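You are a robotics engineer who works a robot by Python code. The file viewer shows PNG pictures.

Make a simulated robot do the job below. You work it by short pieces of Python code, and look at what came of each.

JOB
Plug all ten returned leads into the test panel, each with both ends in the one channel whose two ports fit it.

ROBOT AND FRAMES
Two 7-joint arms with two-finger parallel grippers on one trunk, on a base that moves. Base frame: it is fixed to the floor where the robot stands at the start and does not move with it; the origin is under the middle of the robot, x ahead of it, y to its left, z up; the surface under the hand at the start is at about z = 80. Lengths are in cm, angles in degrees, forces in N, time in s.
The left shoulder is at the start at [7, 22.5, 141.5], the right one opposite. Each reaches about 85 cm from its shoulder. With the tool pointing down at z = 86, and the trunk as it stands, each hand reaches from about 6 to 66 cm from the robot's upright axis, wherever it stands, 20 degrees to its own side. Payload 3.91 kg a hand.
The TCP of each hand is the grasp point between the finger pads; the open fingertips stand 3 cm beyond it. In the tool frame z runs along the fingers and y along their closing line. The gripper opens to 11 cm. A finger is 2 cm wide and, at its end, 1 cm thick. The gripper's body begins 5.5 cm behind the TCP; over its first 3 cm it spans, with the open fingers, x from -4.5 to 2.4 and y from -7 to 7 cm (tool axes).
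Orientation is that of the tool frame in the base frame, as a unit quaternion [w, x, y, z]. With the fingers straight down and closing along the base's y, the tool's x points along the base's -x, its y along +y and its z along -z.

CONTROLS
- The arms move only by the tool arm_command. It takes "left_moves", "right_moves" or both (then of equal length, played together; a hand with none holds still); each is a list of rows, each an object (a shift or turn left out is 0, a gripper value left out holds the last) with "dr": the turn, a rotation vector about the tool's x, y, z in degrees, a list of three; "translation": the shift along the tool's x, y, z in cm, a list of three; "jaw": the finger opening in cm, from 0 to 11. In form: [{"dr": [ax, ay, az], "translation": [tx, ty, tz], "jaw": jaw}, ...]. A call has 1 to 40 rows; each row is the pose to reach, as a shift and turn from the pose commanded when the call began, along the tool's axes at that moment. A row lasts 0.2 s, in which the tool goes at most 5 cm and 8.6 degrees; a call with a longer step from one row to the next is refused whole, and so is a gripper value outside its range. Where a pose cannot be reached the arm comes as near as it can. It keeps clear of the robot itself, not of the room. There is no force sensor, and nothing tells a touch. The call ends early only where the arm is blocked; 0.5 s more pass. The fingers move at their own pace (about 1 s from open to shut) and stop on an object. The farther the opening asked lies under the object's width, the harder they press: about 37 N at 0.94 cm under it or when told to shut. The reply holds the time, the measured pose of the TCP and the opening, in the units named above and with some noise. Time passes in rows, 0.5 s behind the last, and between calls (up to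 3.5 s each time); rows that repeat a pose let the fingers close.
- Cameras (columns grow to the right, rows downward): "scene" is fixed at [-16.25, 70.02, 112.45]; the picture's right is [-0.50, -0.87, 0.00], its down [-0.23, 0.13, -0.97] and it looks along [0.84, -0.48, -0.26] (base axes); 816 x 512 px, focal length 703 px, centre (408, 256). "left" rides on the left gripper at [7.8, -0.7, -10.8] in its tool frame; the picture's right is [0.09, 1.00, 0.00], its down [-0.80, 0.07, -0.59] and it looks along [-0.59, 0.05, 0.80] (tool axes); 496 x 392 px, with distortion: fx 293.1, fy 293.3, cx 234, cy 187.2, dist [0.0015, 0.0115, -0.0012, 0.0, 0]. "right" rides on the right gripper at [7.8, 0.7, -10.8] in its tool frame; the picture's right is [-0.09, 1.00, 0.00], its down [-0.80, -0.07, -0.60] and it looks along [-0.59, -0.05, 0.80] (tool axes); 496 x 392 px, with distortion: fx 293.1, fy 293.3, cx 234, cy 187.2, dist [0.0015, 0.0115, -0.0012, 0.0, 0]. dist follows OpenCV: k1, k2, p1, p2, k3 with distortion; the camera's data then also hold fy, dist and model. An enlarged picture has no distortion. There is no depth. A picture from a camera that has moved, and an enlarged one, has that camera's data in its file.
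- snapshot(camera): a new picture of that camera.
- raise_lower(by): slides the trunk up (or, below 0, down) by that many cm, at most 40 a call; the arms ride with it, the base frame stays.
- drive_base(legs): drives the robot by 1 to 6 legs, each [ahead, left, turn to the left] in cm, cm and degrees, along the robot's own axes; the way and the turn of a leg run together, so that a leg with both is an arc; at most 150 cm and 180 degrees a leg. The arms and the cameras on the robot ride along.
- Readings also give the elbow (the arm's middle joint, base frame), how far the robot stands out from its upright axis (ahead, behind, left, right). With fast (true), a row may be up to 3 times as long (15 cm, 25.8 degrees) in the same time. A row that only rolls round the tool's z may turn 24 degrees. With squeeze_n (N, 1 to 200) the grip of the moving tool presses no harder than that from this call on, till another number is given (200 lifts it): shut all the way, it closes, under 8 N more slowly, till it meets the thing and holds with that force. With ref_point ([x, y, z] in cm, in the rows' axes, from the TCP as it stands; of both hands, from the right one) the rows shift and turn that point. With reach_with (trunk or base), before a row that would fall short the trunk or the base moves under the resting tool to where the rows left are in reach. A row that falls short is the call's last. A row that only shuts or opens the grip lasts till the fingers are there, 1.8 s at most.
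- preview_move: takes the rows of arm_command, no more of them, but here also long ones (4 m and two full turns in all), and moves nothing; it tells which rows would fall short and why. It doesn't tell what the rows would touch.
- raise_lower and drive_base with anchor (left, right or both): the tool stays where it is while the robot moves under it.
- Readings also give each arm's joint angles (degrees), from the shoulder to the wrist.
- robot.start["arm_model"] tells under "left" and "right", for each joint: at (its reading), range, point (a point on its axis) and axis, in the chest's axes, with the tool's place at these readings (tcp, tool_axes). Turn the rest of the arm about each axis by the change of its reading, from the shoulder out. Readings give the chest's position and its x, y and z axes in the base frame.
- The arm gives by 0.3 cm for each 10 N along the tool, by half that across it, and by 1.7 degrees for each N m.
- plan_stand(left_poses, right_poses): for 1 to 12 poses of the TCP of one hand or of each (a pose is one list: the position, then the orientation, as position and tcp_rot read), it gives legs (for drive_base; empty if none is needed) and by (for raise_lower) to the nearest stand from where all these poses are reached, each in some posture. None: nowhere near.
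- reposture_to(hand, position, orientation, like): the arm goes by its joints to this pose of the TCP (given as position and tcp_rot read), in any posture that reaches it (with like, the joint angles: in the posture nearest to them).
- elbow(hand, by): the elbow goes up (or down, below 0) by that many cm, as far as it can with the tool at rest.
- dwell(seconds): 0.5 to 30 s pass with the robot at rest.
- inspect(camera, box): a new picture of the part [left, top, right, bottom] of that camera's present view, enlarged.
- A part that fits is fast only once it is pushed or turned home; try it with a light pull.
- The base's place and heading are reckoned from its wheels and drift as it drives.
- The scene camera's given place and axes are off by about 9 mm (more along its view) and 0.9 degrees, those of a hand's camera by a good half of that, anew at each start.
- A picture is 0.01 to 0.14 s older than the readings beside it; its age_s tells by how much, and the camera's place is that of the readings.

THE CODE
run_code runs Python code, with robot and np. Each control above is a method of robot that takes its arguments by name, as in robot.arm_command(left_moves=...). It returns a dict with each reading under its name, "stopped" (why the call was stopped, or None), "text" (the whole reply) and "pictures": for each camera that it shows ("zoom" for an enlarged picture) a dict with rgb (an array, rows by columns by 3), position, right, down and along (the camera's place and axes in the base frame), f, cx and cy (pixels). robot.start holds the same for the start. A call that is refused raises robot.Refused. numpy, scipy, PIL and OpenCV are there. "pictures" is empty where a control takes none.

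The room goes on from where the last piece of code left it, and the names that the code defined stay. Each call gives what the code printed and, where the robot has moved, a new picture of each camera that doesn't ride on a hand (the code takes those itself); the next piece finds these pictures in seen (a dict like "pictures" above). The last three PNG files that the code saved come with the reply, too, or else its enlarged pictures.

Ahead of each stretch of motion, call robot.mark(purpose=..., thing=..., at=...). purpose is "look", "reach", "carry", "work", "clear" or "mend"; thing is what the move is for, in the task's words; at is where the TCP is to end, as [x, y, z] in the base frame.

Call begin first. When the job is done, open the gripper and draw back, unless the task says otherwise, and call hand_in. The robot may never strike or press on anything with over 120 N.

Request:
begin()

```text
The code runs in /workdir/runs/start0.
t: 0.0
left_position: [39.08, 42.09, 104.89]
left_tcp_rot: [-0.001, 0.0, 1.0, -0.001]
left_finger_gap: 10.99
left_joint angles: [27.0, 76.8, -36.9, 102.6, -83.4, -13.6, 108.8]
left_elbow: [11.79, 51.57, 134.9]
right_position: [44.4, 0.43, 105.33]
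right_tcp_rot: [-0.001, 0.0, 1.0, -0.001]
right_finger_gap: 11.01
right_joint angles: [12.5, -6.7, -31.7, 97.8, 2.4, -111.8, 30.1]
right_elbow: [15.24, -18.06, 112.9]
trunk travel left (down, up): [-91.0, 3.0]
robot x, y, heading: [0.25, -0.53, 0.2]
stands out: [49.4, 26.5, 58.6, 28.3]
chest position: [0.5, 0.34, 141.45]
chest axes: [[1.0, 0.0, -0.0031], [0.0, 1.0, -0.0022], [0.0031, 0.0022, 1.0]]
at 0 s; pictures: scene
```

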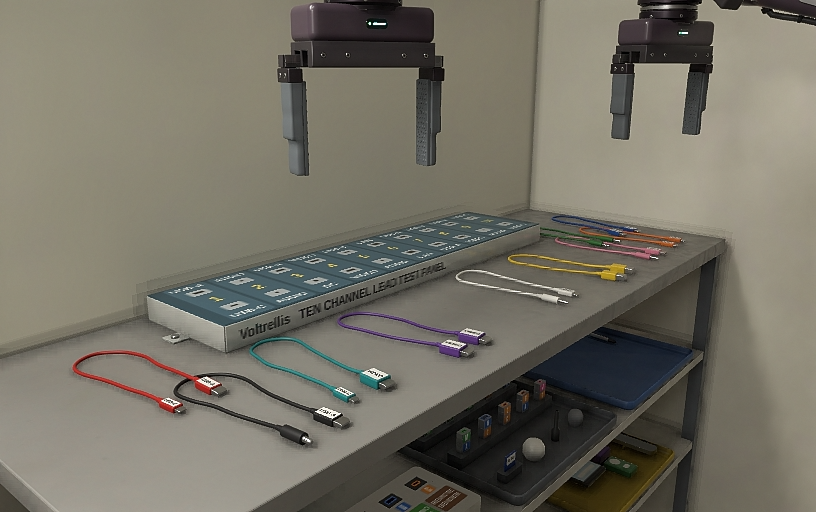

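```python
from PIL import Image
import json
print(robot.start.keys())
print(robot.start['arm_model'])
print(robot.start['text'])
def save(p,name):
    Image.fromarray(p['rgb']).save(name)
L=robot.snapshot(camera='left'); R=robot.snapshot(camera='right')
print(L['text']);print(L.keys())
pl=L['pictures']['left']; pr=R['pictures']['right']
print({k:v for k,v in pl.items() if k!='rgb'})
print({k:v for k,v in pr.items() if k!='rgb'})
ps=robot.start['pictures']['scene']
print({k:v for k,v in ps.items() if k!='rgb'})
Image.fromarray(pl['rgb']).resize((992,784),Image.LANCZOS).save('l.png')
Image.fromarray(pr['rgb']).resize((992,784),Image.LANCZOS).save('r.png')
```

```text
dict_keys(['stopped', 'text', 't', 'left_position', 'left_tcp_rot', 'left_finger_gap', 'left_joint angles', 'left_elbow', 'right_position', 'right_tcp_rot', 'right_finger_gap', 'right_joint angles', 'right_elbow', 'trunk travel left (down, up)', 'robot x, y, heading', 'stands out', 'chest position', 'chest axes', 'pictures', 'arm_model'])
{'left': {'at': [26.97, 76.77, -36.92, 102.56, -83.4, -13.59, 108.81], 'range': [[-66.0, 170.0], [-23.0, 147.0], [-147.0, 147.0], [2.0, 144.0], [-84.0, 84.0], [-115.0, 115.0], [-172.0, 172.0]], 'point': [[6.56, 15.19, 0.07], [6.56, 22.19, 0.09], [7.5, 30.96, -1.72], [11.65, 51.14, -6.27], [38.84, 43.13, -9.81], [38.31, 41.48, -17.11], [38.34, 41.5, -22.61]], 'axis': [[0.0, -1.0, -0.0022], [0.8898, -0.001, 0.4563], [-0.1044, -0.9739, 0.2015], [-0.1793, -0.1808, -0.967], [-0.3147, -0.9208, 0.2305], [-0.9465, 0.3225, -0.0037], [-0.005, -0.0031, 1.0]], 'slides': [False, False, False, False, False, False, False], 'tcp': [38.4, 41.54, -36.11], 'tool_axes': [[-1.0, 0.0001, -0.005], [0.0, 1.0, 0.0031], [0.005, 0.0031, -1.0]]}, 'right': {'at': [12.47, -6.75, -31.65, 97.82, 2.38, -111.83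, 30.07], 'range': [[-66.0, 170.0], [-23.0, 147.0], [-147.0, 147.0], [2.0, 144.0], [-84.0, 84.0], [-115.0, 115.0], [-172.0, 172.0]], 'point': [[6.56, -15.81, 0.01], [6.56, -22.81, -0.01], [8.51, -21.73, -8.73], [14.71, -18.18, -28.58], [37.59, -3.56, -19.67], [43.6, -0.08, -16.84], [43.63, -0.07, -22.34]], 'axis': [[0.0, -1.0, -0.0022], [-0.9757, 0.0005, -0.219], [0.2175, 0.1196, -0.9687], [0.534, -0.8454, 0.0155], [0.3267, 0.1894, -0.926], [0.5012, -0.8654, -0.0002], [0.0053, 0.0033, -1.0]], 'slides': [False, False, False, False, False, False, False], 'tcp': [43.71, -0.02, -35.84], 'tool_axes': [[-1.0, -0.0001, -0.0053], [-0.0001, 1.0, 0.0033], [0.0053, 0.0033, -1.0]]}}
t: 0.0
left_position: [39.08, 42.09, 104.89]
left_tcp_rot: [-0.001, 0.0, 1.0, -0.001]
left_finger_gap: 10.99
left_joint angles: [27.0, 76.8, -36.9, 102.6, -83.4, -13.6, 108.8]
left_elbow: [11.79, 51.57, 134.9]
right_position: [44.4, 0.43, 105.33]
right_tcp_rot: [-0.001, 0.0, 1.0, -0.001]
right_finger_gap: 11.01
right_joint angles: [12.5, -6.7, -31.7, 97.8, 2.4, -111.8, 30.1]
right_elbow: [15.24, -18.06, 112.9]
trunk travel left (down, up): [-91.0, 3.0]
robot x, y, heading: [0.25, -0.53, 0.2]
stands out: [49.4, 26.5, 58.6, 28.3]
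chest position: [0.5, 0.34, 141.45]
chest axes: [[1.0, 0.0, -0.0031], [0.0, 1.0, -0.0022], [0.0031, 0.0022, 1.0]]
taken
dict_keys(['stopped', 'text', 'taken', 'pictures'])
{'position': array([ 31.23,  41.25, 115.66]), 'right': array([-0.0889,  0.996 , -0.0012]), 'down': array([0.8021, 0.0724, 0.5928]), 'along': array([ 0.5905,  0.0517, -0.8054]), 'f': 293.1, 'cx': 234.0, 'cy': 187.2, 'fy': 293.3, 'dist': array([ 0.0015,  0.0115, -0.0012,  0.    ,  0.    ]), 'model': 'radial', 'age_s': 0.103}
{'position': array([ 36.59,   1.25, 116.24]), 'right': array([ 8.800e-02,  9.961e-01, -9.000e-04]), 'down': array([ 0.8012, -0.0702,  0.5943]), 'along': array([ 0.5919, -0.053 , -0.8042]), 'f': 293.1, 'cx': 234.0, 'cy': 187.2, 'fy': 293.3, 'dist': array([ 0.0015,  0.0115, -0.0012,  0.    ,  0.    ]), 'model': 'radial', 'age_s': 0.108}
{'position': array([-16.25,  70.02, 112.45]), 'right': array([-0.501 , -0.8654,  0.    ]), 'down': array([-0.2259,  0.1307, -0.9653]), 'along': array([ 0.8355, -0.4836, -0.261 ]), 'f': 703.4, 'cx': 408.0, 'cy': 256.0, 'age_s': 0.13}
at 0 s; pictures: l.png, r.png
```

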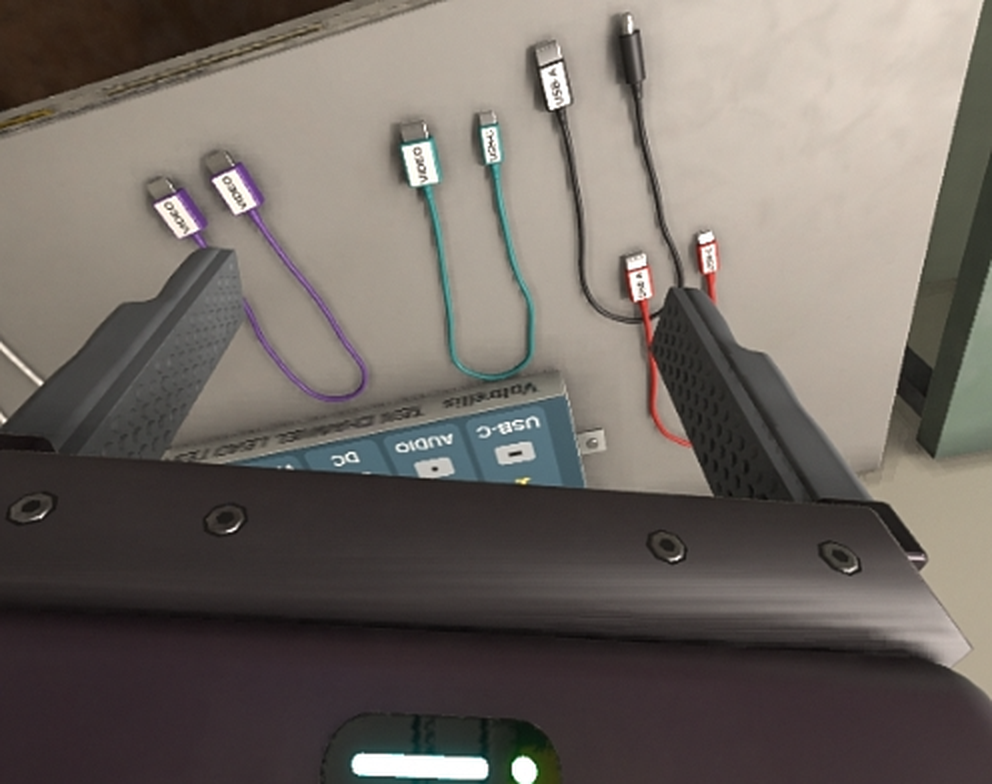

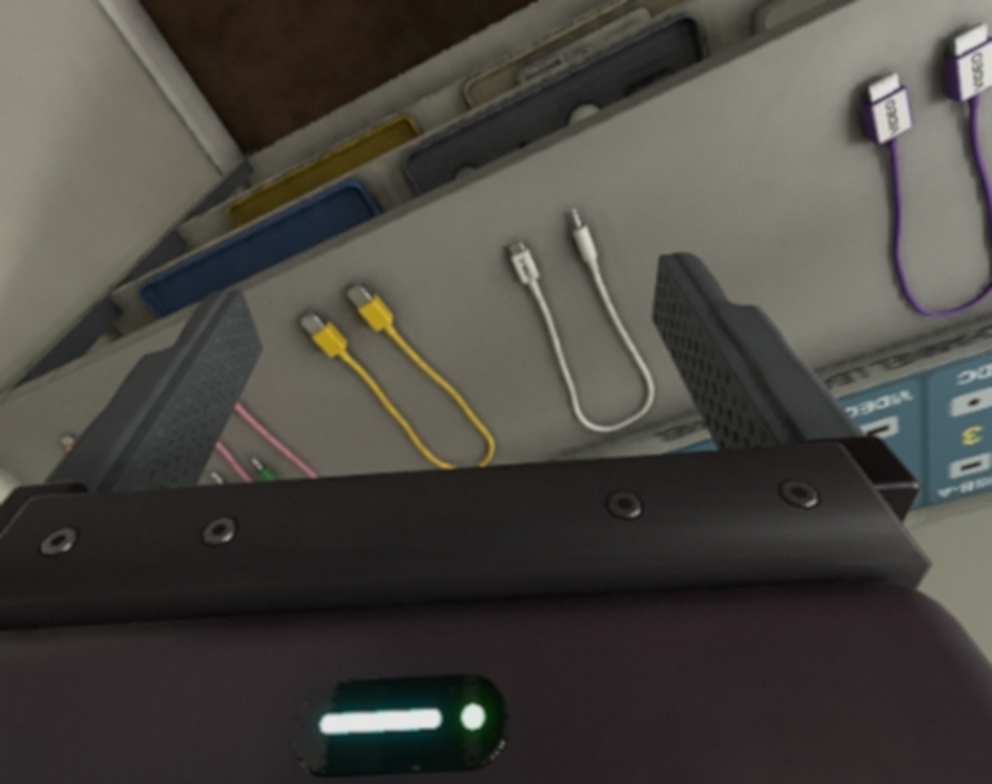

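```python
def zoom(cam,box,name=None):
    r=robot.inspect(camera=cam,box=box); p=r['pictures']['zoom']
    if name: save(p,name)
    return p
z1=zoom('scene',[135,230,335,360],'z1.png')
z2=zoom('scene',[270,210,450,320],'z2.png')
z3=zoom('scene',[400,190,560,290],'z3.png')
print(z1['rgb'].shape,{k:v for k,v in z1.items() if k!='rgb'})
```

```text
(512, 816, 3) {'position': array([-16.25,  70.02, 112.45]), 'right': array([-0.501 , -0.8654,  0.    ]), 'down': array([-0.2259,  0.1307, -0.9653]), 'along': array([ 0.8355, -0.4836, -0.261 ]), 'f': 2770.1, 'cx': 1089.4, 'cy': 102.4, 'age_s': 0.13}
at 0 s; pictures: z1.png, z2.png, z3.png
```

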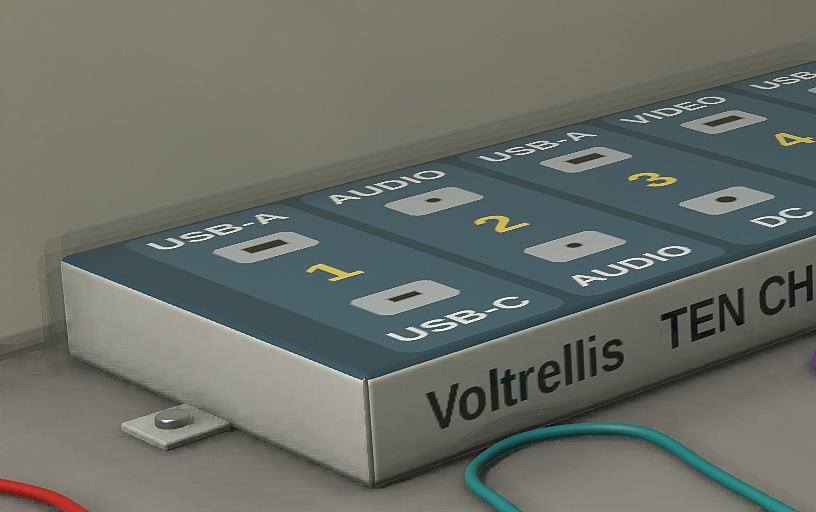

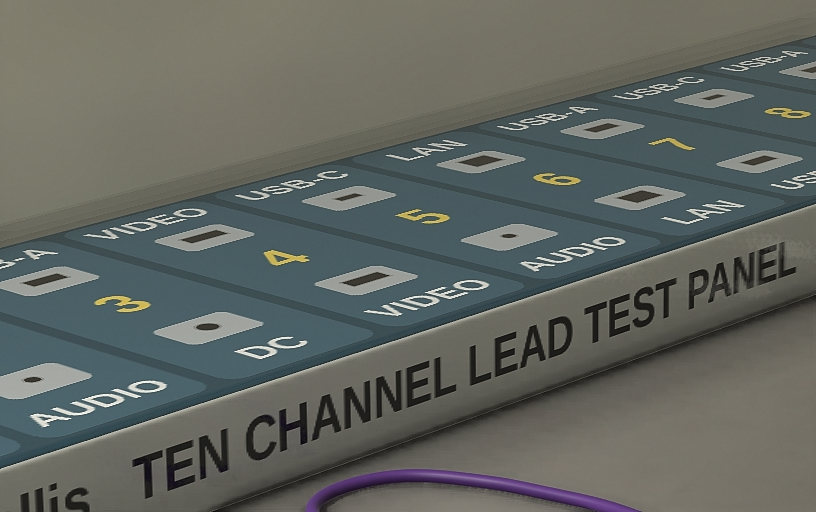

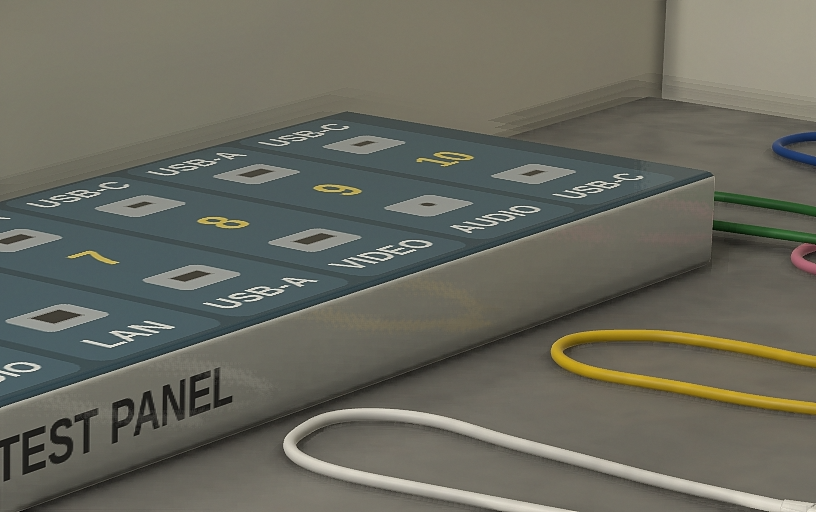

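```python
z4=zoom('scene',[535,195,700,285],'z1.png')
z5=zoom('scene',[440,235,650,335],'z2.png')
z6=zoom('scene',[140,330,420,470],'z3.png')
```

```text
at 0 s; pictures: z1.png, z2.png, z3.png
```

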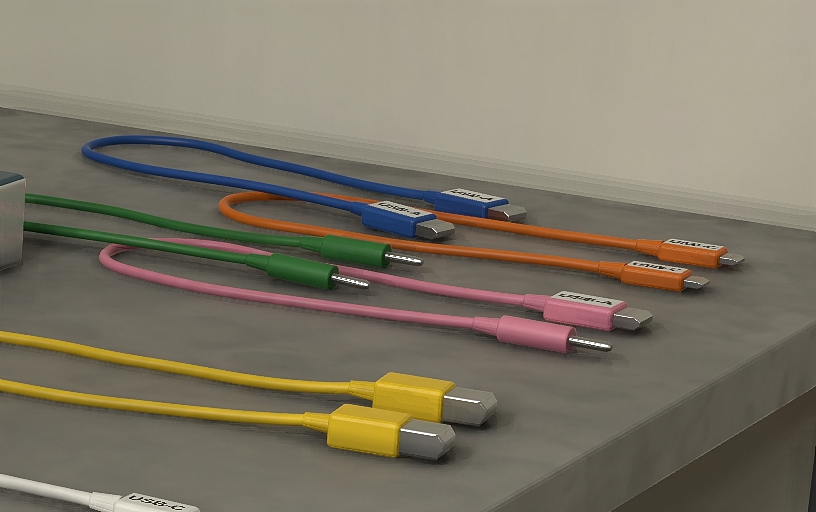

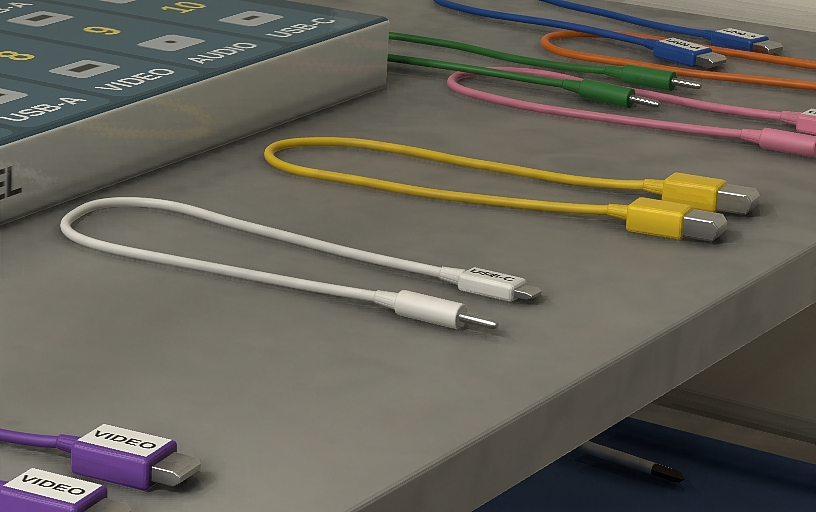

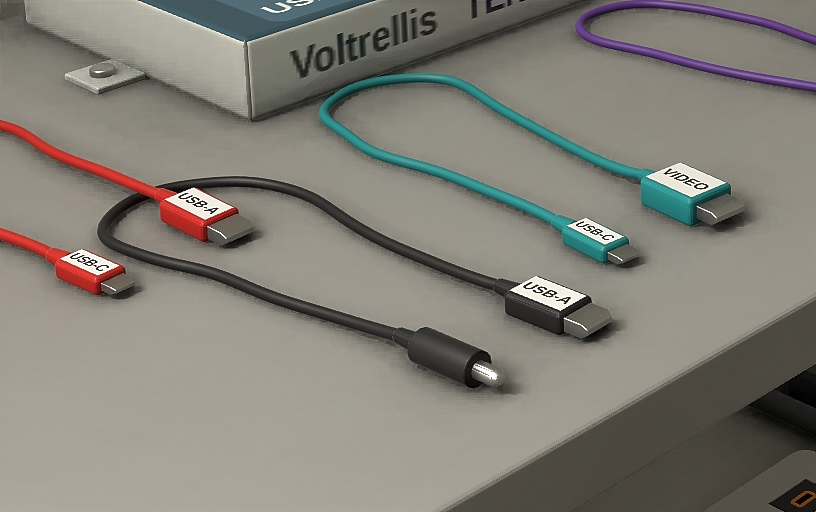

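```python
import cv2
from scipy.spatial.transform import Rotation as Rot, Slerp
np.set_printoptions(precision=2,suppress=True,linewidth=160)
def ray(p,u,v):
    if 'dist' in p and p.get('dist') is not None:
        K=np.array([[p['f'],0,p['cx']],[0,p.get('fy',p['f']),p['cy']],[0,0,1]])
        x,y=cv2.undistortPoints(np.array([[[u,v]]],float),K,np.array(p['dist'],float))[0,0]
    else:
        x=(u-p['cx'])/p['f']; y=(v-p['cy'])/p['f']
    d=p['along']+x*p['right']+y*p['down']
    return d/np.linalg.norm(d)
def onz(p,u,v,z):
    d=ray(p,u,v); return p['position']+d*(z-p['position'][2])/d[2]
def tri(obs):
    A=np.zeros((3,3));b=np.zeros(3)
    for p,u,v in obs:
        d=ray(p,u,v);M=np.eye(3)-np.outer(d,d);A+=M;b+=M@p['position']
    X=np.linalg.solve(A,b)
    return X,[np.linalg.norm(np.cross(X-p['position'],ray(p,u,v))) for p,u,v in obs]
# ch1 near port
print(tri([(pl,515/2,453/2),(ps,135+405/3.94-3.6,230+297/3.94)]))
print('purple tips',tri([(pl,163/2,182/2),(pr,884/2,80/2)]),tri([(pl,219/2,157/2),(pr,968/2,32/2)]))
for n,(u,v) in dict(c1n=(239,306),c1f=(199,293),c10n=(505,224),c10f=(471,218),cornerFL=(226,326),cornerBL=(147,296),cornerFR=(540,224),cornerBR=(468,212)).items():
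    print(n,onz(ps,u,v,84))
for n,(u,v) in dict(botFL=(227,353),botFR=(539,242),redC=(171,405),redA=(208,385),blkDC=(292,434),blkA=(329,417),tealC=(344,395),tealV=(376,378),pur1=(454,349),pur2=(473,337),wA=(550,299),wC=(566,292),y1=(609,275),y2=(619,269),pinkAu=(643,255),pinkA=(653,250),g1=(596,242),g2=(607,238),o1=(667,243),o2=(675,239),b1=(616,232),b2=(630,229),edge1=(725,240),edge2=(330,490),wallcorner=(530,209),wall=(0,357)).items():
    print(n,onz(ps,u,v,80.4))
```

```text
(array([61.19, 47.93, 84.93]), [np.float64(0.810658618845765), np.float64(0.8106586188457263)])
purple tips (array([44.85, 23.74, 79.9 ]), [np.float64(0.18920562219821088), np.float64(0.18920562219821171)]) (array([42.99, 27.37, 79.86]), [np.float64(0.14570044724783215), np.float64(0.14570044724782974)])
c1n [64.87 47.03 84.  ]
c1f [72.49 49.98 84.  ]
c10n [85.54 -9.78 84.  ]
c10f [93.11 -7.38 84.  ]
cornerFL [58.86 50.37 84.  ]
cornerBL [74.58 56.06 84.  ]
cornerFR [ 82.27 -15.42  84.  ]
cornerBR [ 98.18 -10.19  84.  ]
botFL [59.64 50.27 80.4 ]
botFR [ 82.73 -15.79  80.4 ]
redC [49.61 58.71 80.4 ]
redA [52.27 54.39 80.4 ]
blkDC [38.36 50.5  80.4 ]
blkA [39.62 46.31 80.4 ]
tealC [43.09 43.13 80.4 ]
tealV [45.03 38.48 80.4 ]
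pur1 [47.49 26.9  80.4 ]
pur2 [49.48 22.78 80.4 ]
wA [55.92  4.89 80.4 ]
wC [57.2   0.71 80.4 ]
y1 [ 60.36 -11.19  80.4 ]
y2 [ 62.03 -15.13  80.4 ]
pinkAu [ 66.27 -25.39  80.4 ]
pinkA [ 67.81 -29.66  80.4 ]
g1 [ 77.35 -25.09  80.4 ]
g2 [ 78.63 -29.23  80.4 ]
o1 [ 70.11 -36.04  80.4 ]
o2 [ 71.51 -39.92  80.4 ]
b1 [ 81.43 -34.53  80.4 ]
b2 [ 81.93 -39.    80.4 ]
edge1 [ 66.19 -47.51  80.4 ]
edge2 [28.67 51.07 80.4 ]
wallcorner [108.31 -34.76  80.4 ]
wall [71.47 73.   80.4 ]
at 0 s; pictures: none, as the robot has not moved
```

```python
z7=zoom('scene',[255,0,475,190],'z1.png')
z8=zoom('left',[185,0,335,110],'z2.png')
z9=zoom('left',[140,175,320,250],'z3.png')
print(z8['rgb'].shape,{k:v for k,v in z8.items() if k!='rgb'})
```

```text
(388, 496, 3) {'position': array([ 31.23,  41.25, 115.66]), 'right': array([-0.09,  1.  , -0.  ]), 'down': array([0.8 , 0.07, 0.59]), 'along': array([ 0.59,  0.05, -0.81]), 'f': 970.7, 'cx': 162.0, 'cy': 629.7, 'age_s': 0.103}
at 0 s; pictures: z1.png, z2.png, z3.png
```

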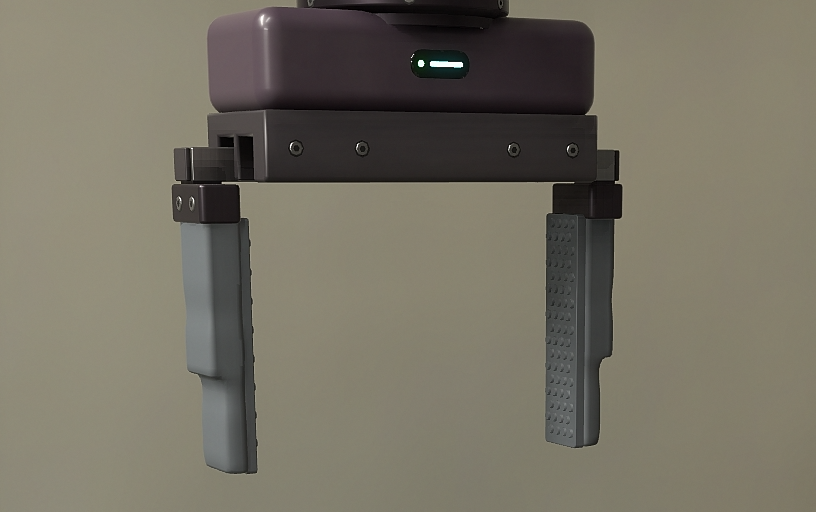

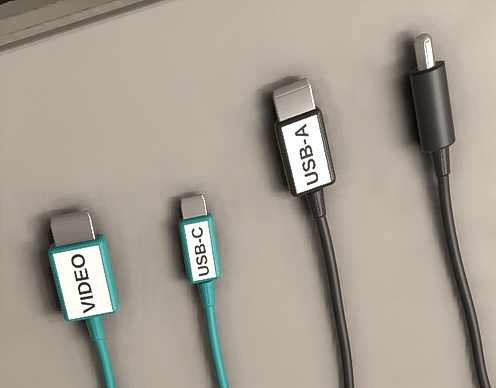

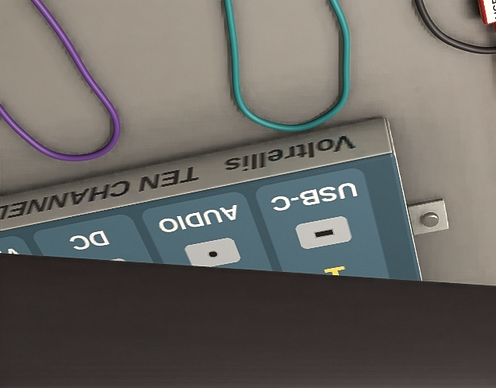

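```python
def proj(p,X):
    X=np.atleast_2d(X)-p['position']
    z=X@p['along']; x=X@p['right']/z; y=X@p['down']/z
    if p.get('dist') is not None:
        k1,k2,p1,p2,k3=p['dist']; r2=x*x+y*y; rad=1+k1*r2+k2*r2*r2+k3*r2**3
        x,y=x*rad+2*p1*x*y+p2*(r2+2*x*x), y*rad+p1*(r2+2*y*y)+2*p2*x*y
    return np.stack([p['cx']+p['f']*x,p['cy']+p.get('fy',p['f'])*y],1),z
TH=np.radians(19.5)
U=np.array([np.cos(TH),np.sin(TH),0]);V=np.array([-np.sin(TH),np.cos(TH),0]);Z=np.array([0,0,1.])
def B(u,v,z): return u*U+v*V+z*Z
def toB(X): X=np.array(X); return np.array([X@U,X@V,X[2]])
def ortho(p,u0,u1,v0,v1,z,s=10,grid=5,name=None):
    # picture: up = +u, left = +v
    vs=np.arange(v1,v0,-1/s); us=np.arange(u1,u0,-1/s)
    uu,vv=np.meshgrid(us,vs,indexing='ij')
    X=uu[...,None]*U+vv[...,None]*V+z*Z
    px,d=proj(p,X.reshape(-1,3)); px[d<=0]=-10
    px=px.reshape(*uu.shape,2).astype(np.float32)
    im=cv2.remap(p['rgb'],px[...,0],px[...,1],cv2.INTER_CUBIC)
    im=np.ascontiguousarray(im)
    if grid:
        for g in np.arange(np.ceil(u0/grid)*grid,u1,grid):
            y=int(round((u1-g)*s)); im[y:y+1,::4]=(0,255,255); cv2.putText(im,'%g'%g,(2,y-2),0,0.4,(255,255,0),1)
        for g in np.arange(np.ceil(v0/grid)*grid,v1,grid):
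            x=int(round((v1-g)*s)); im[::4,x:x+1]=(0,255,255); cv2.putText(im,'%g'%g,(x+2,12),0,0.4,(255,255,0),1)
    if name: Image.fromarray(im).save(name)
    return im
ortho(ps,35,100,-80,60,80.3,10,10,'z1.png')
ortho(pl,35,95,-15,70,80.3,14,5,'z2.png')
ortho(pr,20,90,-85,15,80.3,12,5,'z3.png');
```

```text
at 0 s; pictures: z1.png, z2.png, z3.png
```

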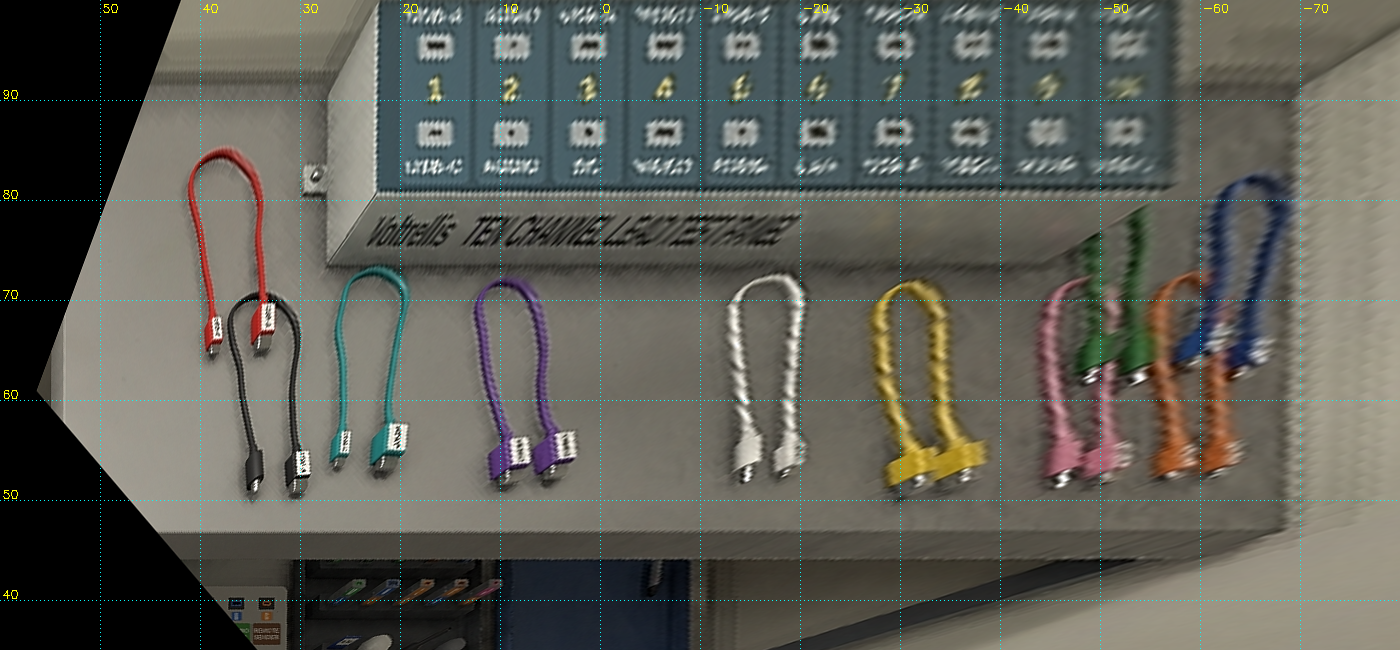

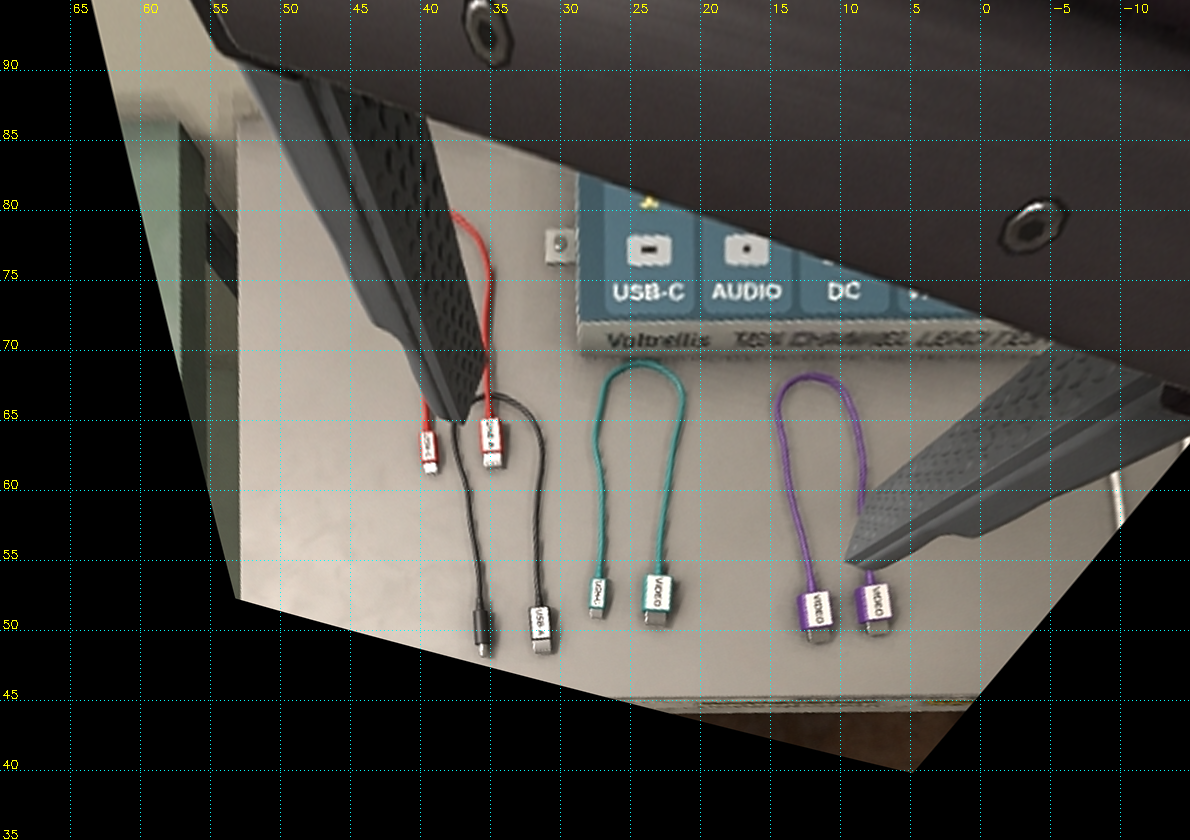

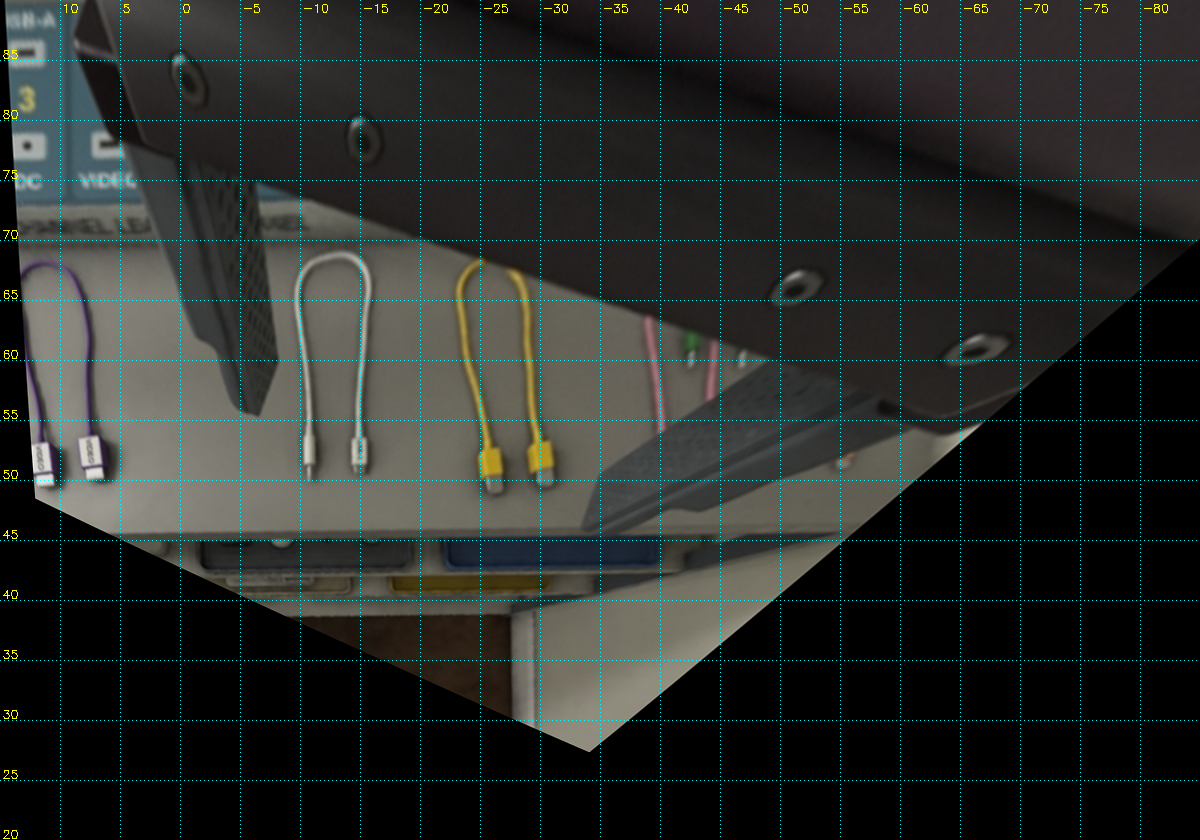

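```python
from scipy.optimize import least_squares
# zooms for correspondences
a=zoom('left',[60,55,160,135]); b=zoom('right',[400,0,496,80]); c=zoom('right',[225,90,325,170]); d=zoom('right',[135,125,235,205])
e=zoom('right',[420,170,496,260]); f=zoom('left',[290,95,390,175])
def tile(ps_,cols=3):
    H=max(p.shape[0] for p in ps_);W=max(p.shape[1] for p in ps_)
    rows=(len(ps_)+cols-1)//cols
    im=np.zeros((rows*H,cols*W,3),np.uint8)
    for i,p in enumerate(ps_):
        im[(i//cols)*H:(i//cols)*H+p.shape[0],(i%cols)*W:(i%cols)*W+p.shape[1]]=p
    return im
Image.fromarray(tile([x['rgb'] for x in (a,b,c,d,e,f)])).save('z1.png')
print([(x['rgb'].shape,x['f']) for x in (a,b,c,d,e,f)])
g=zoom('scene',[300,355,440,440],'z2.png')
h=zoom('scene',[570,240,680,310],'z3.png')
print(g['f'],h['f'])
```

```text
[((388, 496, 3), 1425.0), ((388, 496, 3), 1426.5), ((388, 496, 3), 1423.5), ((388, 496, 3), 1421.9), ((388, 496, 3), 1266.6), ((388, 496, 3), 1423.5)]
4099.6 5144.5
at 0 s; pictures: z1.png, z2.png, z3.png
```

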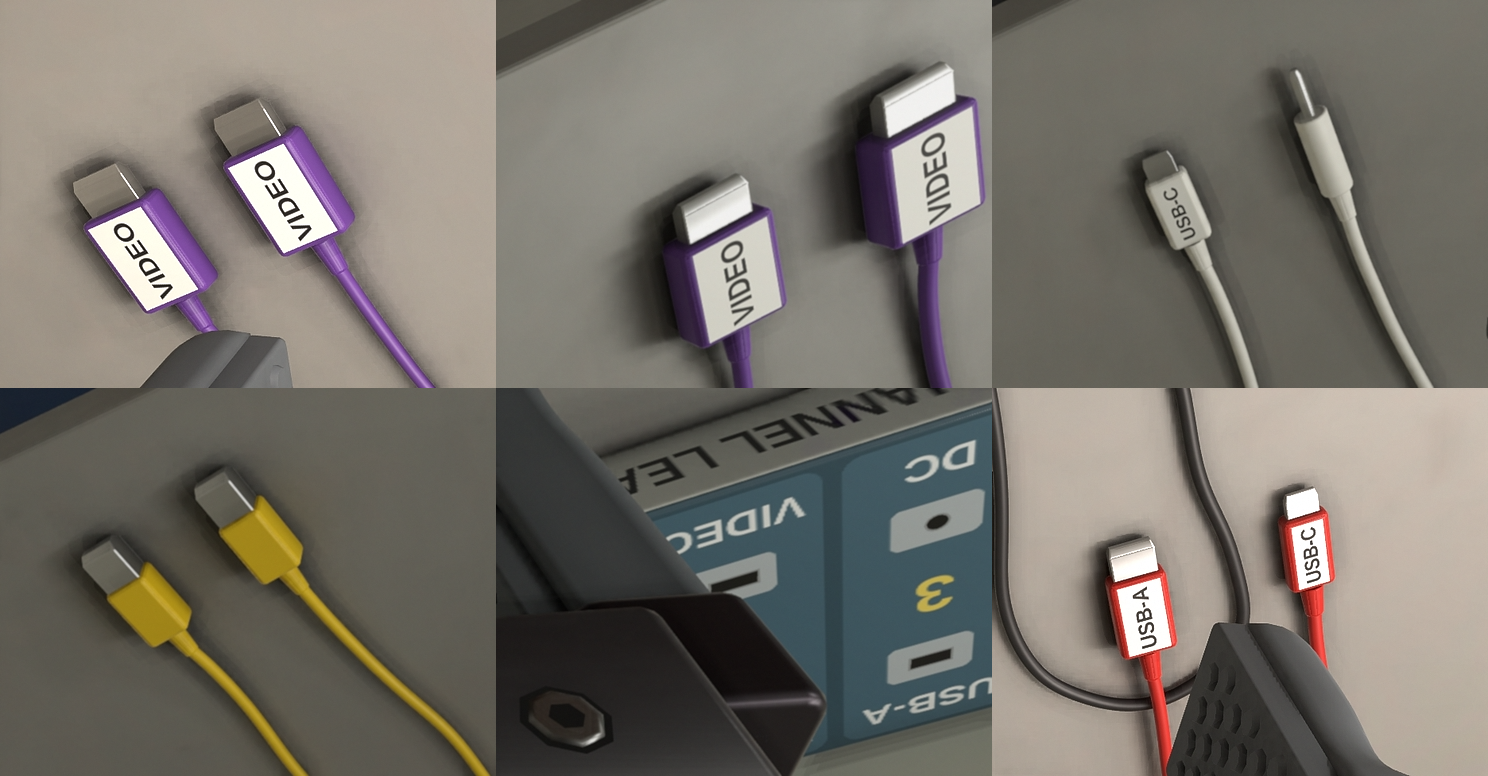

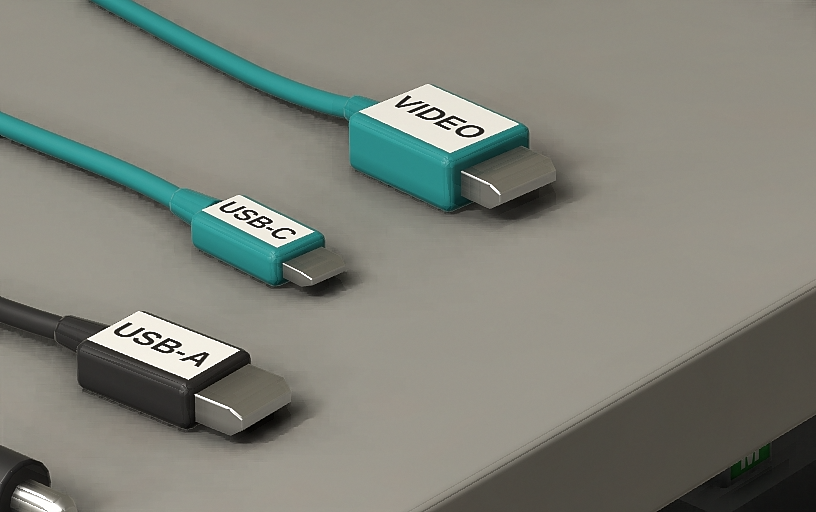

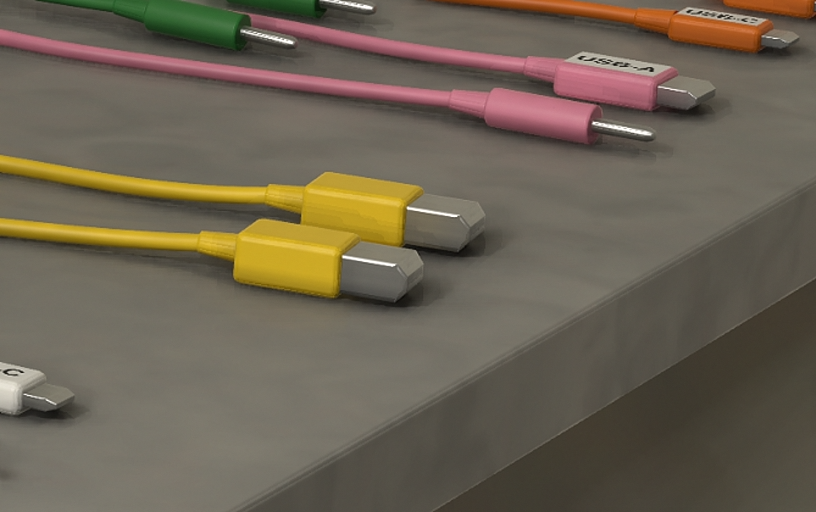

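```python
def adj(p,x):
    q=dict(p); Rc=Rot.from_rotvec(np.radians(x[3:6])).as_matrix()
    q['position']=p['position']+x[:3]
    for k in('right','down','along'): q[k]=Rc@p[k]
    return q
portobs=[('s',z1,1,0,405,297),('s',z1,1,1,265,247),('s',z1,2,0,574,245),('s',z1,2,1,433,200),('s',z1,3,0,727,199),('s',z1,3,1,587,160),
('s',z2,4,0,366,280),('s',z2,4,1,204,237),('s',z2,5,0,509,236),('s',z2,5,1,349,198),('s',z2,6,0,639,196),('s',z2,6,1,482,161),('s',z2,7,0,759,160),('s',z2,7,1,602,128),('s',z2,8,1,713,97),
('s',z3,8,0,314,240),('s',z3,9,0,428,204),('s',z3,10,0,534,173),('s',z3,9,1,256,173),('s',z3,10,1,363,143),
('r',e,3,0,441,134),('r',e,3,1,435,271),('l',z9,1,0,324,234),('l',z9,2,0,213,254)]
pts=[[('l',a,88,226),('r',b,198,252)],[('l',a,146,313),('r',b,212,343)],[('l',a,274,142),('r',b,478,108)],[('l',a,334,229),('r',b,488,200)],
[('l',z8,55,255),('s',g,514,122)],[('l',z8,113,311),('s',g,381,107)],[('l',z8,282,128),('s',g,236,350)],[('l',z8,330,181),('s',g,90,341)],
[('r',c,292,70),('s',z5,497,325)],[('r',d,97,160),('s',h,476,217)],[('r',d,210,92),('s',h,414,270)]]
X0=[tri([(p,u,v) for _,p,u,v in o])[0] for o in pts]
def res(x):
    cams={'s':x[0:6],'l':x[6:12],'r':x[12:18]}
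    th,u0,v0,zp,pitch,rowd=x[18:24]; th=np.radians(th)
    Uu=np.array([np.cos(th),np.sin(th),0]);Vv=np.array([-np.sin(th),np.cos(th),0])
    r=[]
    for cn,p,ch,row,u,v in portobs:
        X=(u0+row*rowd)*Uu+(v0-(ch-1)*pitch)*Vv+zp*Z
        r+=list((proj(adj(p,cams[cn]),X)[0][0]-[u,v])/1.0)
    for i,o in enumerate(pts):
        for cn,p,u,v in o: r+=list((proj(adj(p,cams[cn]),x[24+3*i:27+3*i])[0][0]-[u,v])/2.5)
    r+=list(x[0:3]/0.55)+list(x[3:6]/0.55)+list(x[6:9]/0.3)+list(x[9:12]/0.3)+list(x[12:15]/0.3)+list(x[15:18]/0.3)
    return np.array(r)
x0=np.r_[np.zeros(18),19.5,74,23,84,6.3,7.5,np.ravel(X0)]
sol=least_squares(res,x0,loss='soft_l1'); x=sol.x
print(x[:18].reshape(3,6)); print(x[18:24]); print(np.array([toB(p) for p in x[24:].reshape(-1,3)])); print(res(x))
scn_off=x[:6].copy()
```

```text
[[ 0.01 -0.78 -1.85 -0.04  0.27  0.54]
 [ 0.23  0.35 -0.08  0.09 -0.03  0.1 ]
 [-0.24 -0.1   0.38  0.07  0.03 -0.22]]
[20.03 75.53 23.71 82.72  6.53  7.33]
[[ 51.36   6.83  80.31]
 [ 53.78   7.04  80.32]
 [ 50.6   12.5   80.57]
 [ 52.91  12.91  80.45]
 [ 51.97  22.73  80.34]
 [ 54.19  23.8   80.32]
 [ 50.05  31.19  80.04]
 [ 52.03  32.46  80.  ]
 [ 50.11 -10.98  79.61]
 [ 49.57 -30.68  80.02]
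 [ 49.04 -26.48  79.92]]
[-0.18 -0.12  0.35 -0.18  0.36  0.61  0.73  0.66 -0.51  0.62 -1.38 -0.99 -0.13 -0.67  0.23 -0.09  0.15  0.   -0.39 -0.68  0.67  0.54 -1.34  0.12  0.07  0.43
 -0.1  -0.12  0.6   0.25  0.3  -1.31 -0.03  0.32 -0.96 -0.45 -0.05  0.06  0.64  0.53  0.15  0.15 -0.17 -0.03  0.22 -0.68 -0.14  0.43  0.01  0.14 -0.03 -0.13
 -0.02 -0.5   0.09  0.45  0.03  0.87 -0.14 -0.73 -0.01 -0.16  0.03  0.14  0.38  0.22  0.22  0.02 -3.95 -0.82 -0.69 -0.08  0.6   0.38  0.31  0.05  0.1   0.07
  0.05  0.01  0.33  0.39  0.63  0.29 -0.09 -0.09 -0.08 -0.03 -0.29 -0.3  -0.27 -0.09  0.02 -1.42 -3.36 -0.07  0.48  0.99  0.76  1.16 -0.27  0.3  -0.11  0.33
 -0.78 -0.33  1.27  0.22  0.11 -0.75]
at 0 s; pictures: none, as the robot has not moved
```

```python
TH=np.radians(20.0)
U=np.array([np.cos(TH),np.sin(TH),0]);V=np.array([-np.sin(TH),np.cos(TH),0])
AM=robot.start['arm_model']
def rodr(ax,t):
    K=np.array([[0,-ax[2],ax[1]],[ax[2],0,-ax[0]],[-ax[1],ax[0],0]])
    return np.eye(3)+np.sin(t)*K+(1-np.cos(t))*K@K
MOD={}
for hnd in('left','right'):
    m=AM[hnd]; ax=np.array(m['axis']); ax/=np.linalg.norm(ax,axis=1)[:,None]
    MOD[hnd]=dict(at=np.array(m['at']),rng=np.array(m['range']),pt=np.array(m['point']),ax=ax,tcp=np.array(m['tcp']),R=Rot.from_matrix(np.array(m['tool_axes']).T).as_matrix())
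def fk(hnd,q):
    m=MOD[hnd]; Rr=np.eye(3); t=np.zeros(3); P=[];A=[]
    for i in range(7):
        P.append(Rr@m['pt'][i]+t); A.append(Rr@m['ax'][i])
        Ri=rodr(m['ax'][i],np.radians(q[i]-m['at'][i]))
        t=t+Rr@(m['pt'][i]-Ri@m['pt'][i]); Rr=Rr@Ri
    return Rr@m['tcp']+t,Rr@m['R'],np.array(P),np.array(A)
def ik(hnd,p,Rt,q0,iters=60,mid=0.0):
    m=MOD[hnd]; q=np.array(q0,float); lo,hi=m['rng'].T
    for it in range(iters):
        pp,Rr,P,A=fk(hnd,q)
        e=np.r_[p-pp,20*Rot.from_matrix(Rt@Rr.T).as_rotvec()]
        if np.linalg.norm(e)<0.01 and (mid==0 or it>25): break
        J=np.vstack([np.cross(A,pp-P).T,20*A.T])
        w=np.ones(7)
        for _ in range(3):
            Jw=J*w
            Ji=Jw.T@np.linalg.inv(Jw@Jw.T+0.5*np.eye(6))
            dq=w*(Ji@e)
            if mid:
                s=(q-(lo+hi)/2)/((hi-lo)/2); gq=-mid*s**5
                dq+=w*((np.eye(7)-Ji@Jw)@gq)
            dq=np.degrees(dq); dq*=min(1,15/np.abs(dq).max())
            bad=((q+dq<lo)|(q+dq>hi))&(w>0)
            if not bad.any(): break
            w[bad]=0
        q=np.clip(q+dq,lo,hi)
    pp,Rr,P,A=fk(hnd,q)
    e=np.linalg.norm(np.r_[p-pp,20*Rot.from_matrix(Rt@Rr.T).as_rotvec()])
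    return q,e,P
R0=np.diag([-1.,1,-1])
def Rpitch(b,yaw=0):
    # b>0: fingers point forward (away from robot)
    return Rot.from_euler('z',yaw,degrees=True).as_matrix()@Rot.from_euler('y',-b,degrees=True).as_matrix()@R0
print(Rpitch(45))
for hnd in('left','right'):
    P=MOD[hnd]['pt']; print(np.linalg.norm(np.diff(P,axis=0),axis=1), np.linalg.norm(P[3]-P[1]),np.linalg.norm(P[5]-P[3]),np.linalg.norm(MOD[hnd]['tcp']-P[5]))
rng=np.random.default_rng(0)
def best(hnd,p,Rt,n=6):
    lo,hi=MOD[hnd]['rng'].T; out=[]
    seeds=[np.array([30,20,0,80,0,-60,0]),np.array([30,60,-40,80,-40,-40,60]),np.array([30,60,-40,80,60,-60,0]),np.array([50,10,0,60,0,20,0]),np.array([30,70,-60,90,-70,-20,100]),np.array([30,30,30,90,-30,-80,-30])]
    for s in seeds[:n]:
        q,e,P=ik(hnd,p,Rt,s,mid=0.3)
        if e<0.2: out.append((np.minimum(q-lo,hi-q).min(),q,P))
    return max(out,key=lambda t:t[0]) if out else None
import time
t=time.time()
for cz in (141,131,121):
  for xr in (38,45,56):
    for a_ in (35,45):
        Rt=Rpitch(-a_); s=''
        for y in (-10,5,20,35):
            b_=best('left',np.array([xr,y,80-cz])-3*Rt[:,2],Rt,3)
            s+=' | '+('--' if b_ is None else '%d %s'%(b_[0],np.round(b_[1]).astype(int)))
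        print(cz,xr,a_,s)
print(time.time()-t)
```

```text
[[-0.71  0.    0.71]
 [ 0.    1.    0.  ]
 [-0.71  0.   -0.71]]
[ 7.    9.   21.1  28.57  7.5   5.5 ] 30.07424479517316 30.357483426661048 19.00030789224217
[ 7.    9.   21.1  28.58  7.5   5.5 ] 30.068327189918627 36.056479306776474 19.000413153402747
141 38 35  | -- | 8 [ 25 -14  -8  36   3 -98  13] | 12 [  22   -2  -10   44   35 -102  -27] | 15 [ 25   9   0  38  30 -99 -37]
141 38 45  | -- | -- | 13 [  33   -2    0   23   -2 -101    3] | --
141 45 35  | -- | -- | -- | --
141 45 45  | -- | -- | -- | --
141 56 35  | -- | -- | -- | --
141 56 45  | -- | -- | -- | --
131 38 35  | -- | 5 [  71   -4 -123   43  -79   36  135] | 5 [  74   18 -122   57  -78   29  126] | 2 [  73   29 -126   48  -81   30  106]
131 38 45  | -- | 0 [  49  -22  -19    4   71 -112  -49] | -- | --
131 45 35  | -- | 4 [  34  -15  -10   40   14 -111    5] | 3 [  53   -8  -13    6   76 -103  -67] | 1 [  31   11    7   47   -5 -113   -8]
131 45 45  | -- | -- | 3 [  48   -4  -12   15   36 -112  -31] | 6 [  47   11   -1   16    3 -109  -14]
131 56 35  | -- | -- | -- | --
131 56 45  | -- | -- | -- | --
121 38 35  | -- | 6 [  88    5 -121   68  -78   41  148] | 5 [  92   25 -127   78  -79   36  136] | 0 [  93   37 -134   70  -84   34  113]
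121 38 45  | -- | 6 [  88   -8 -141   54  -75   67  140] | 3 [  91   11 -141   63  -81   57  125] | --
121 45 35  | -- | 0 [  89  -12 -147   44  -70   68  140] | 3 [  90    8 -141   52  -80   54  122] | --
121 45 45  | -- | -- | -- | --
121 56 35  | -- | -- | 6 [  65   -2    1    9    0 -108    2] | --
121 56 45  | -- | -- | -- | --
14.094976663589478
at 0 s; pictures: none, as the robot has not moved
```

```python
def fkb(hnd,Q):
    m=MOD[hnd]; N=len(Q); Rr=np.tile(np.eye(3),(N,1,1)); t=np.zeros((N,3)); P=np.zeros((N,7,3));A=np.zeros((N,7,3))
    for i in range(7):
        P[:,i]=Rr@m['pt'][i]+t; A[:,i]=Rr@m['ax'][i]
        ax=m['ax'][i];K=np.array([[0,-ax[2],ax[1]],[ax[2],0,-ax[0]],[-ax[1],ax[0],0]])
        th=np.radians(Q[:,i]-m['at'][i])
        Ri=np.eye(3)+np.sin(th)[:,None,None]*K+(1-np.cos(th))[:,None,None]*(K@K)
        t=t+np.einsum('nij,nj->ni',Rr,m['pt'][i]-Ri@m['pt'][i]); Rr=Rr@Ri
    return Rr@m['tcp']+t,Rr@m['R'],P,A
def ikb(hnd,p,Rt,Q0,marg=0,iters=50):
    m=MOD[hnd]; lo,hi=m['rng'].T; lo=lo+marg; hi=hi-marg; Q=np.clip(Q0.copy(),lo,hi)
    for it in range(iters):
        pp,Rr,P,A=fkb(hnd,Q)
        e=np.c_[p-pp,20*Rot.from_matrix(Rt@Rr.transpose(0,2,1)).as_rotvec()]
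        J=np.concatenate([np.cross(A,pp[:,None]-P),20*A],2).transpose(0,2,1)
        w=np.ones_like(Q)
        for _ in range(2):
            Jw=J*w[:,None]
            dq=np.degrees(np.einsum('nij,ni->nj',Jw,np.linalg.solve(Jw@Jw.transpose(0,2,1)+1.0*np.eye(6),e[...,None])[...,0]))
            w[((Q<=lo+1e-6)&(dq<0))|((Q>=hi-1e-6)&(dq>0))]=0
        dq*=np.minimum(1,20/np.maximum(1e-9,np.abs(dq).max(1)))[:,None]
        Q=np.clip(Q+dq,lo,hi)
    pp,Rr,P,A=fkb(hnd,Q)
    e=np.linalg.norm(np.c_[p-pp,20*Rot.from_matrix(Rt@Rr.transpose(0,2,1)).as_rotvec()],axis=1)
    return Q,e,P
SEED=np.array([[30,0,0,50,0,-90,0],[80,20,-120,60,-70,30,120],[30,70,-60,90,-70,-20,100],[50,30,-50,60,-40,-60,60]],float)
def reachmap(hnd,b,psi,czs,xs,ys,z,marg=5):
    # target in bench axes relative to robot axis; joint 7 ignored
    keep=MOD[hnd]['rng'].copy(); MOD[hnd]['rng'][6]=[-400,400]
    Rz=Rot.from_euler('z',-psi,degrees=True).as_matrix(); Rt=Rz@Rpitch(b)
    T=np.array([[x_,y_,z-cz] for cz in czs for x_ in xs for y_ in ys],float)@Rz.T-3*Rt[:,2]
    n=len(T);S=len(SEED)
    Q,e,P=ikb(hnd,np.repeat(T,S,0),np.tile(Rt,(n*S,1,1)),np.tile(SEED,(n,1)),marg)
    MOD[hnd]['rng']=keep
    return (e<0.15).reshape(len(czs),len(xs),len(ys),S)
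czs=[143,135,127,119,111]; ys=np.arange(-50,51,5)
t=time.time()
print('ys',ys)
for psi in (0,-45):
  for b in (-25,-35,-45):
    ok=reachmap('left',b,psi,czs,[37,48],ys,79.8).any(3)
    print('psi',psi,'tilt',b)
    for i,cz in enumerate(czs): print('  ',cz,'   '.join(''.join('#' if o else '.' for o in ok[i,j]) for j in range(2)))
  for b in (65,45):
    ok=reachmap('left',b,psi,czs,[60,67.5],ys,84.5).any(3)
    print('psi',psi,'insert',b)
    for i,cz in enumerate(czs): print('  ',cz,'   '.join(''.join('#' if o else '.' for o in ok[i,j]) for j in range(2)))
print(time.time()-t)
```

```text
ys [-50 -45 -40 -35 -30 -25 -20 -15 -10  -5   0   5  10  15  20  25  30  35  40  45  50]
psi 0 tilt -25
   143 ..........###########   .....................
   135 .........############   ..........##########.
   127 ........#############   ..........###########
   119 ........#############   ..........########..#
   111 ........#########....   ..........######.....
psi 0 tilt -35
   143 ...........########..   .....................
   135 ..........###########   .............####....
   127 .........###########.   ..........####..####.
   119 .........#########...   ....................#
   111 ........########.....   .....................
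psi 0 tilt -45
   143 .....................   .....................
   135 ..........####..####.   .....................
   127 ............###......   .............#..#....
   119 ..........#####......   .....................
   111 .........#####.......   .....................
psi 0 insert 65
   143 .........############   ............######...
   135 ........#############   .........############
   127 .......##############   .......##############
   119 ......###############   .......##############
   111 ......###############   ......###############
psi 0 insert 45
   143 ........#############   ...........########..
   135 .......##############   ........#############
   127 .......##############   .......##############
   119 ......###############   .......##############
   111 ......###############   .......##############
psi -45 tilt -25
   143 ....#################   ......##############.
   135 ...##################   ....#################
   127 ..###################   ...##################
   119 .####################   ..###################
   111 .####################   ..#########.#########
psi -45 tilt -35
   143 .....###############.   .......###########...
   135 ...##################   .....###############.
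   127 ..###################   ....#################
   119 ..###################   ...##########.#######
   111 .##########.#########   ....#######..########
psi -45 tilt -45
   143 ......#############..   ..........######.....
   135 ....#################   .......############..
   127 ...##################   .....#.###########.##
   119 ..###################   ......######....##...
   111 ..#########..########   ......####....#######
psi -45 insert 65
   143 .....################   ......##############.
   135 ...##################   ....#################
   127 ..###################   ...##################
   119 .####################   ..###################
   111 .####################   .####################
psi -45 insert 45
   143 ....#################   .....################
   135 ...##################   ...##################
   127 ..###################   ..###################
   119 .####################   ..###################
   111 .####################   .####################
4.6694557666778564
at 0 s; pictures: none, as the robot has not moved
```

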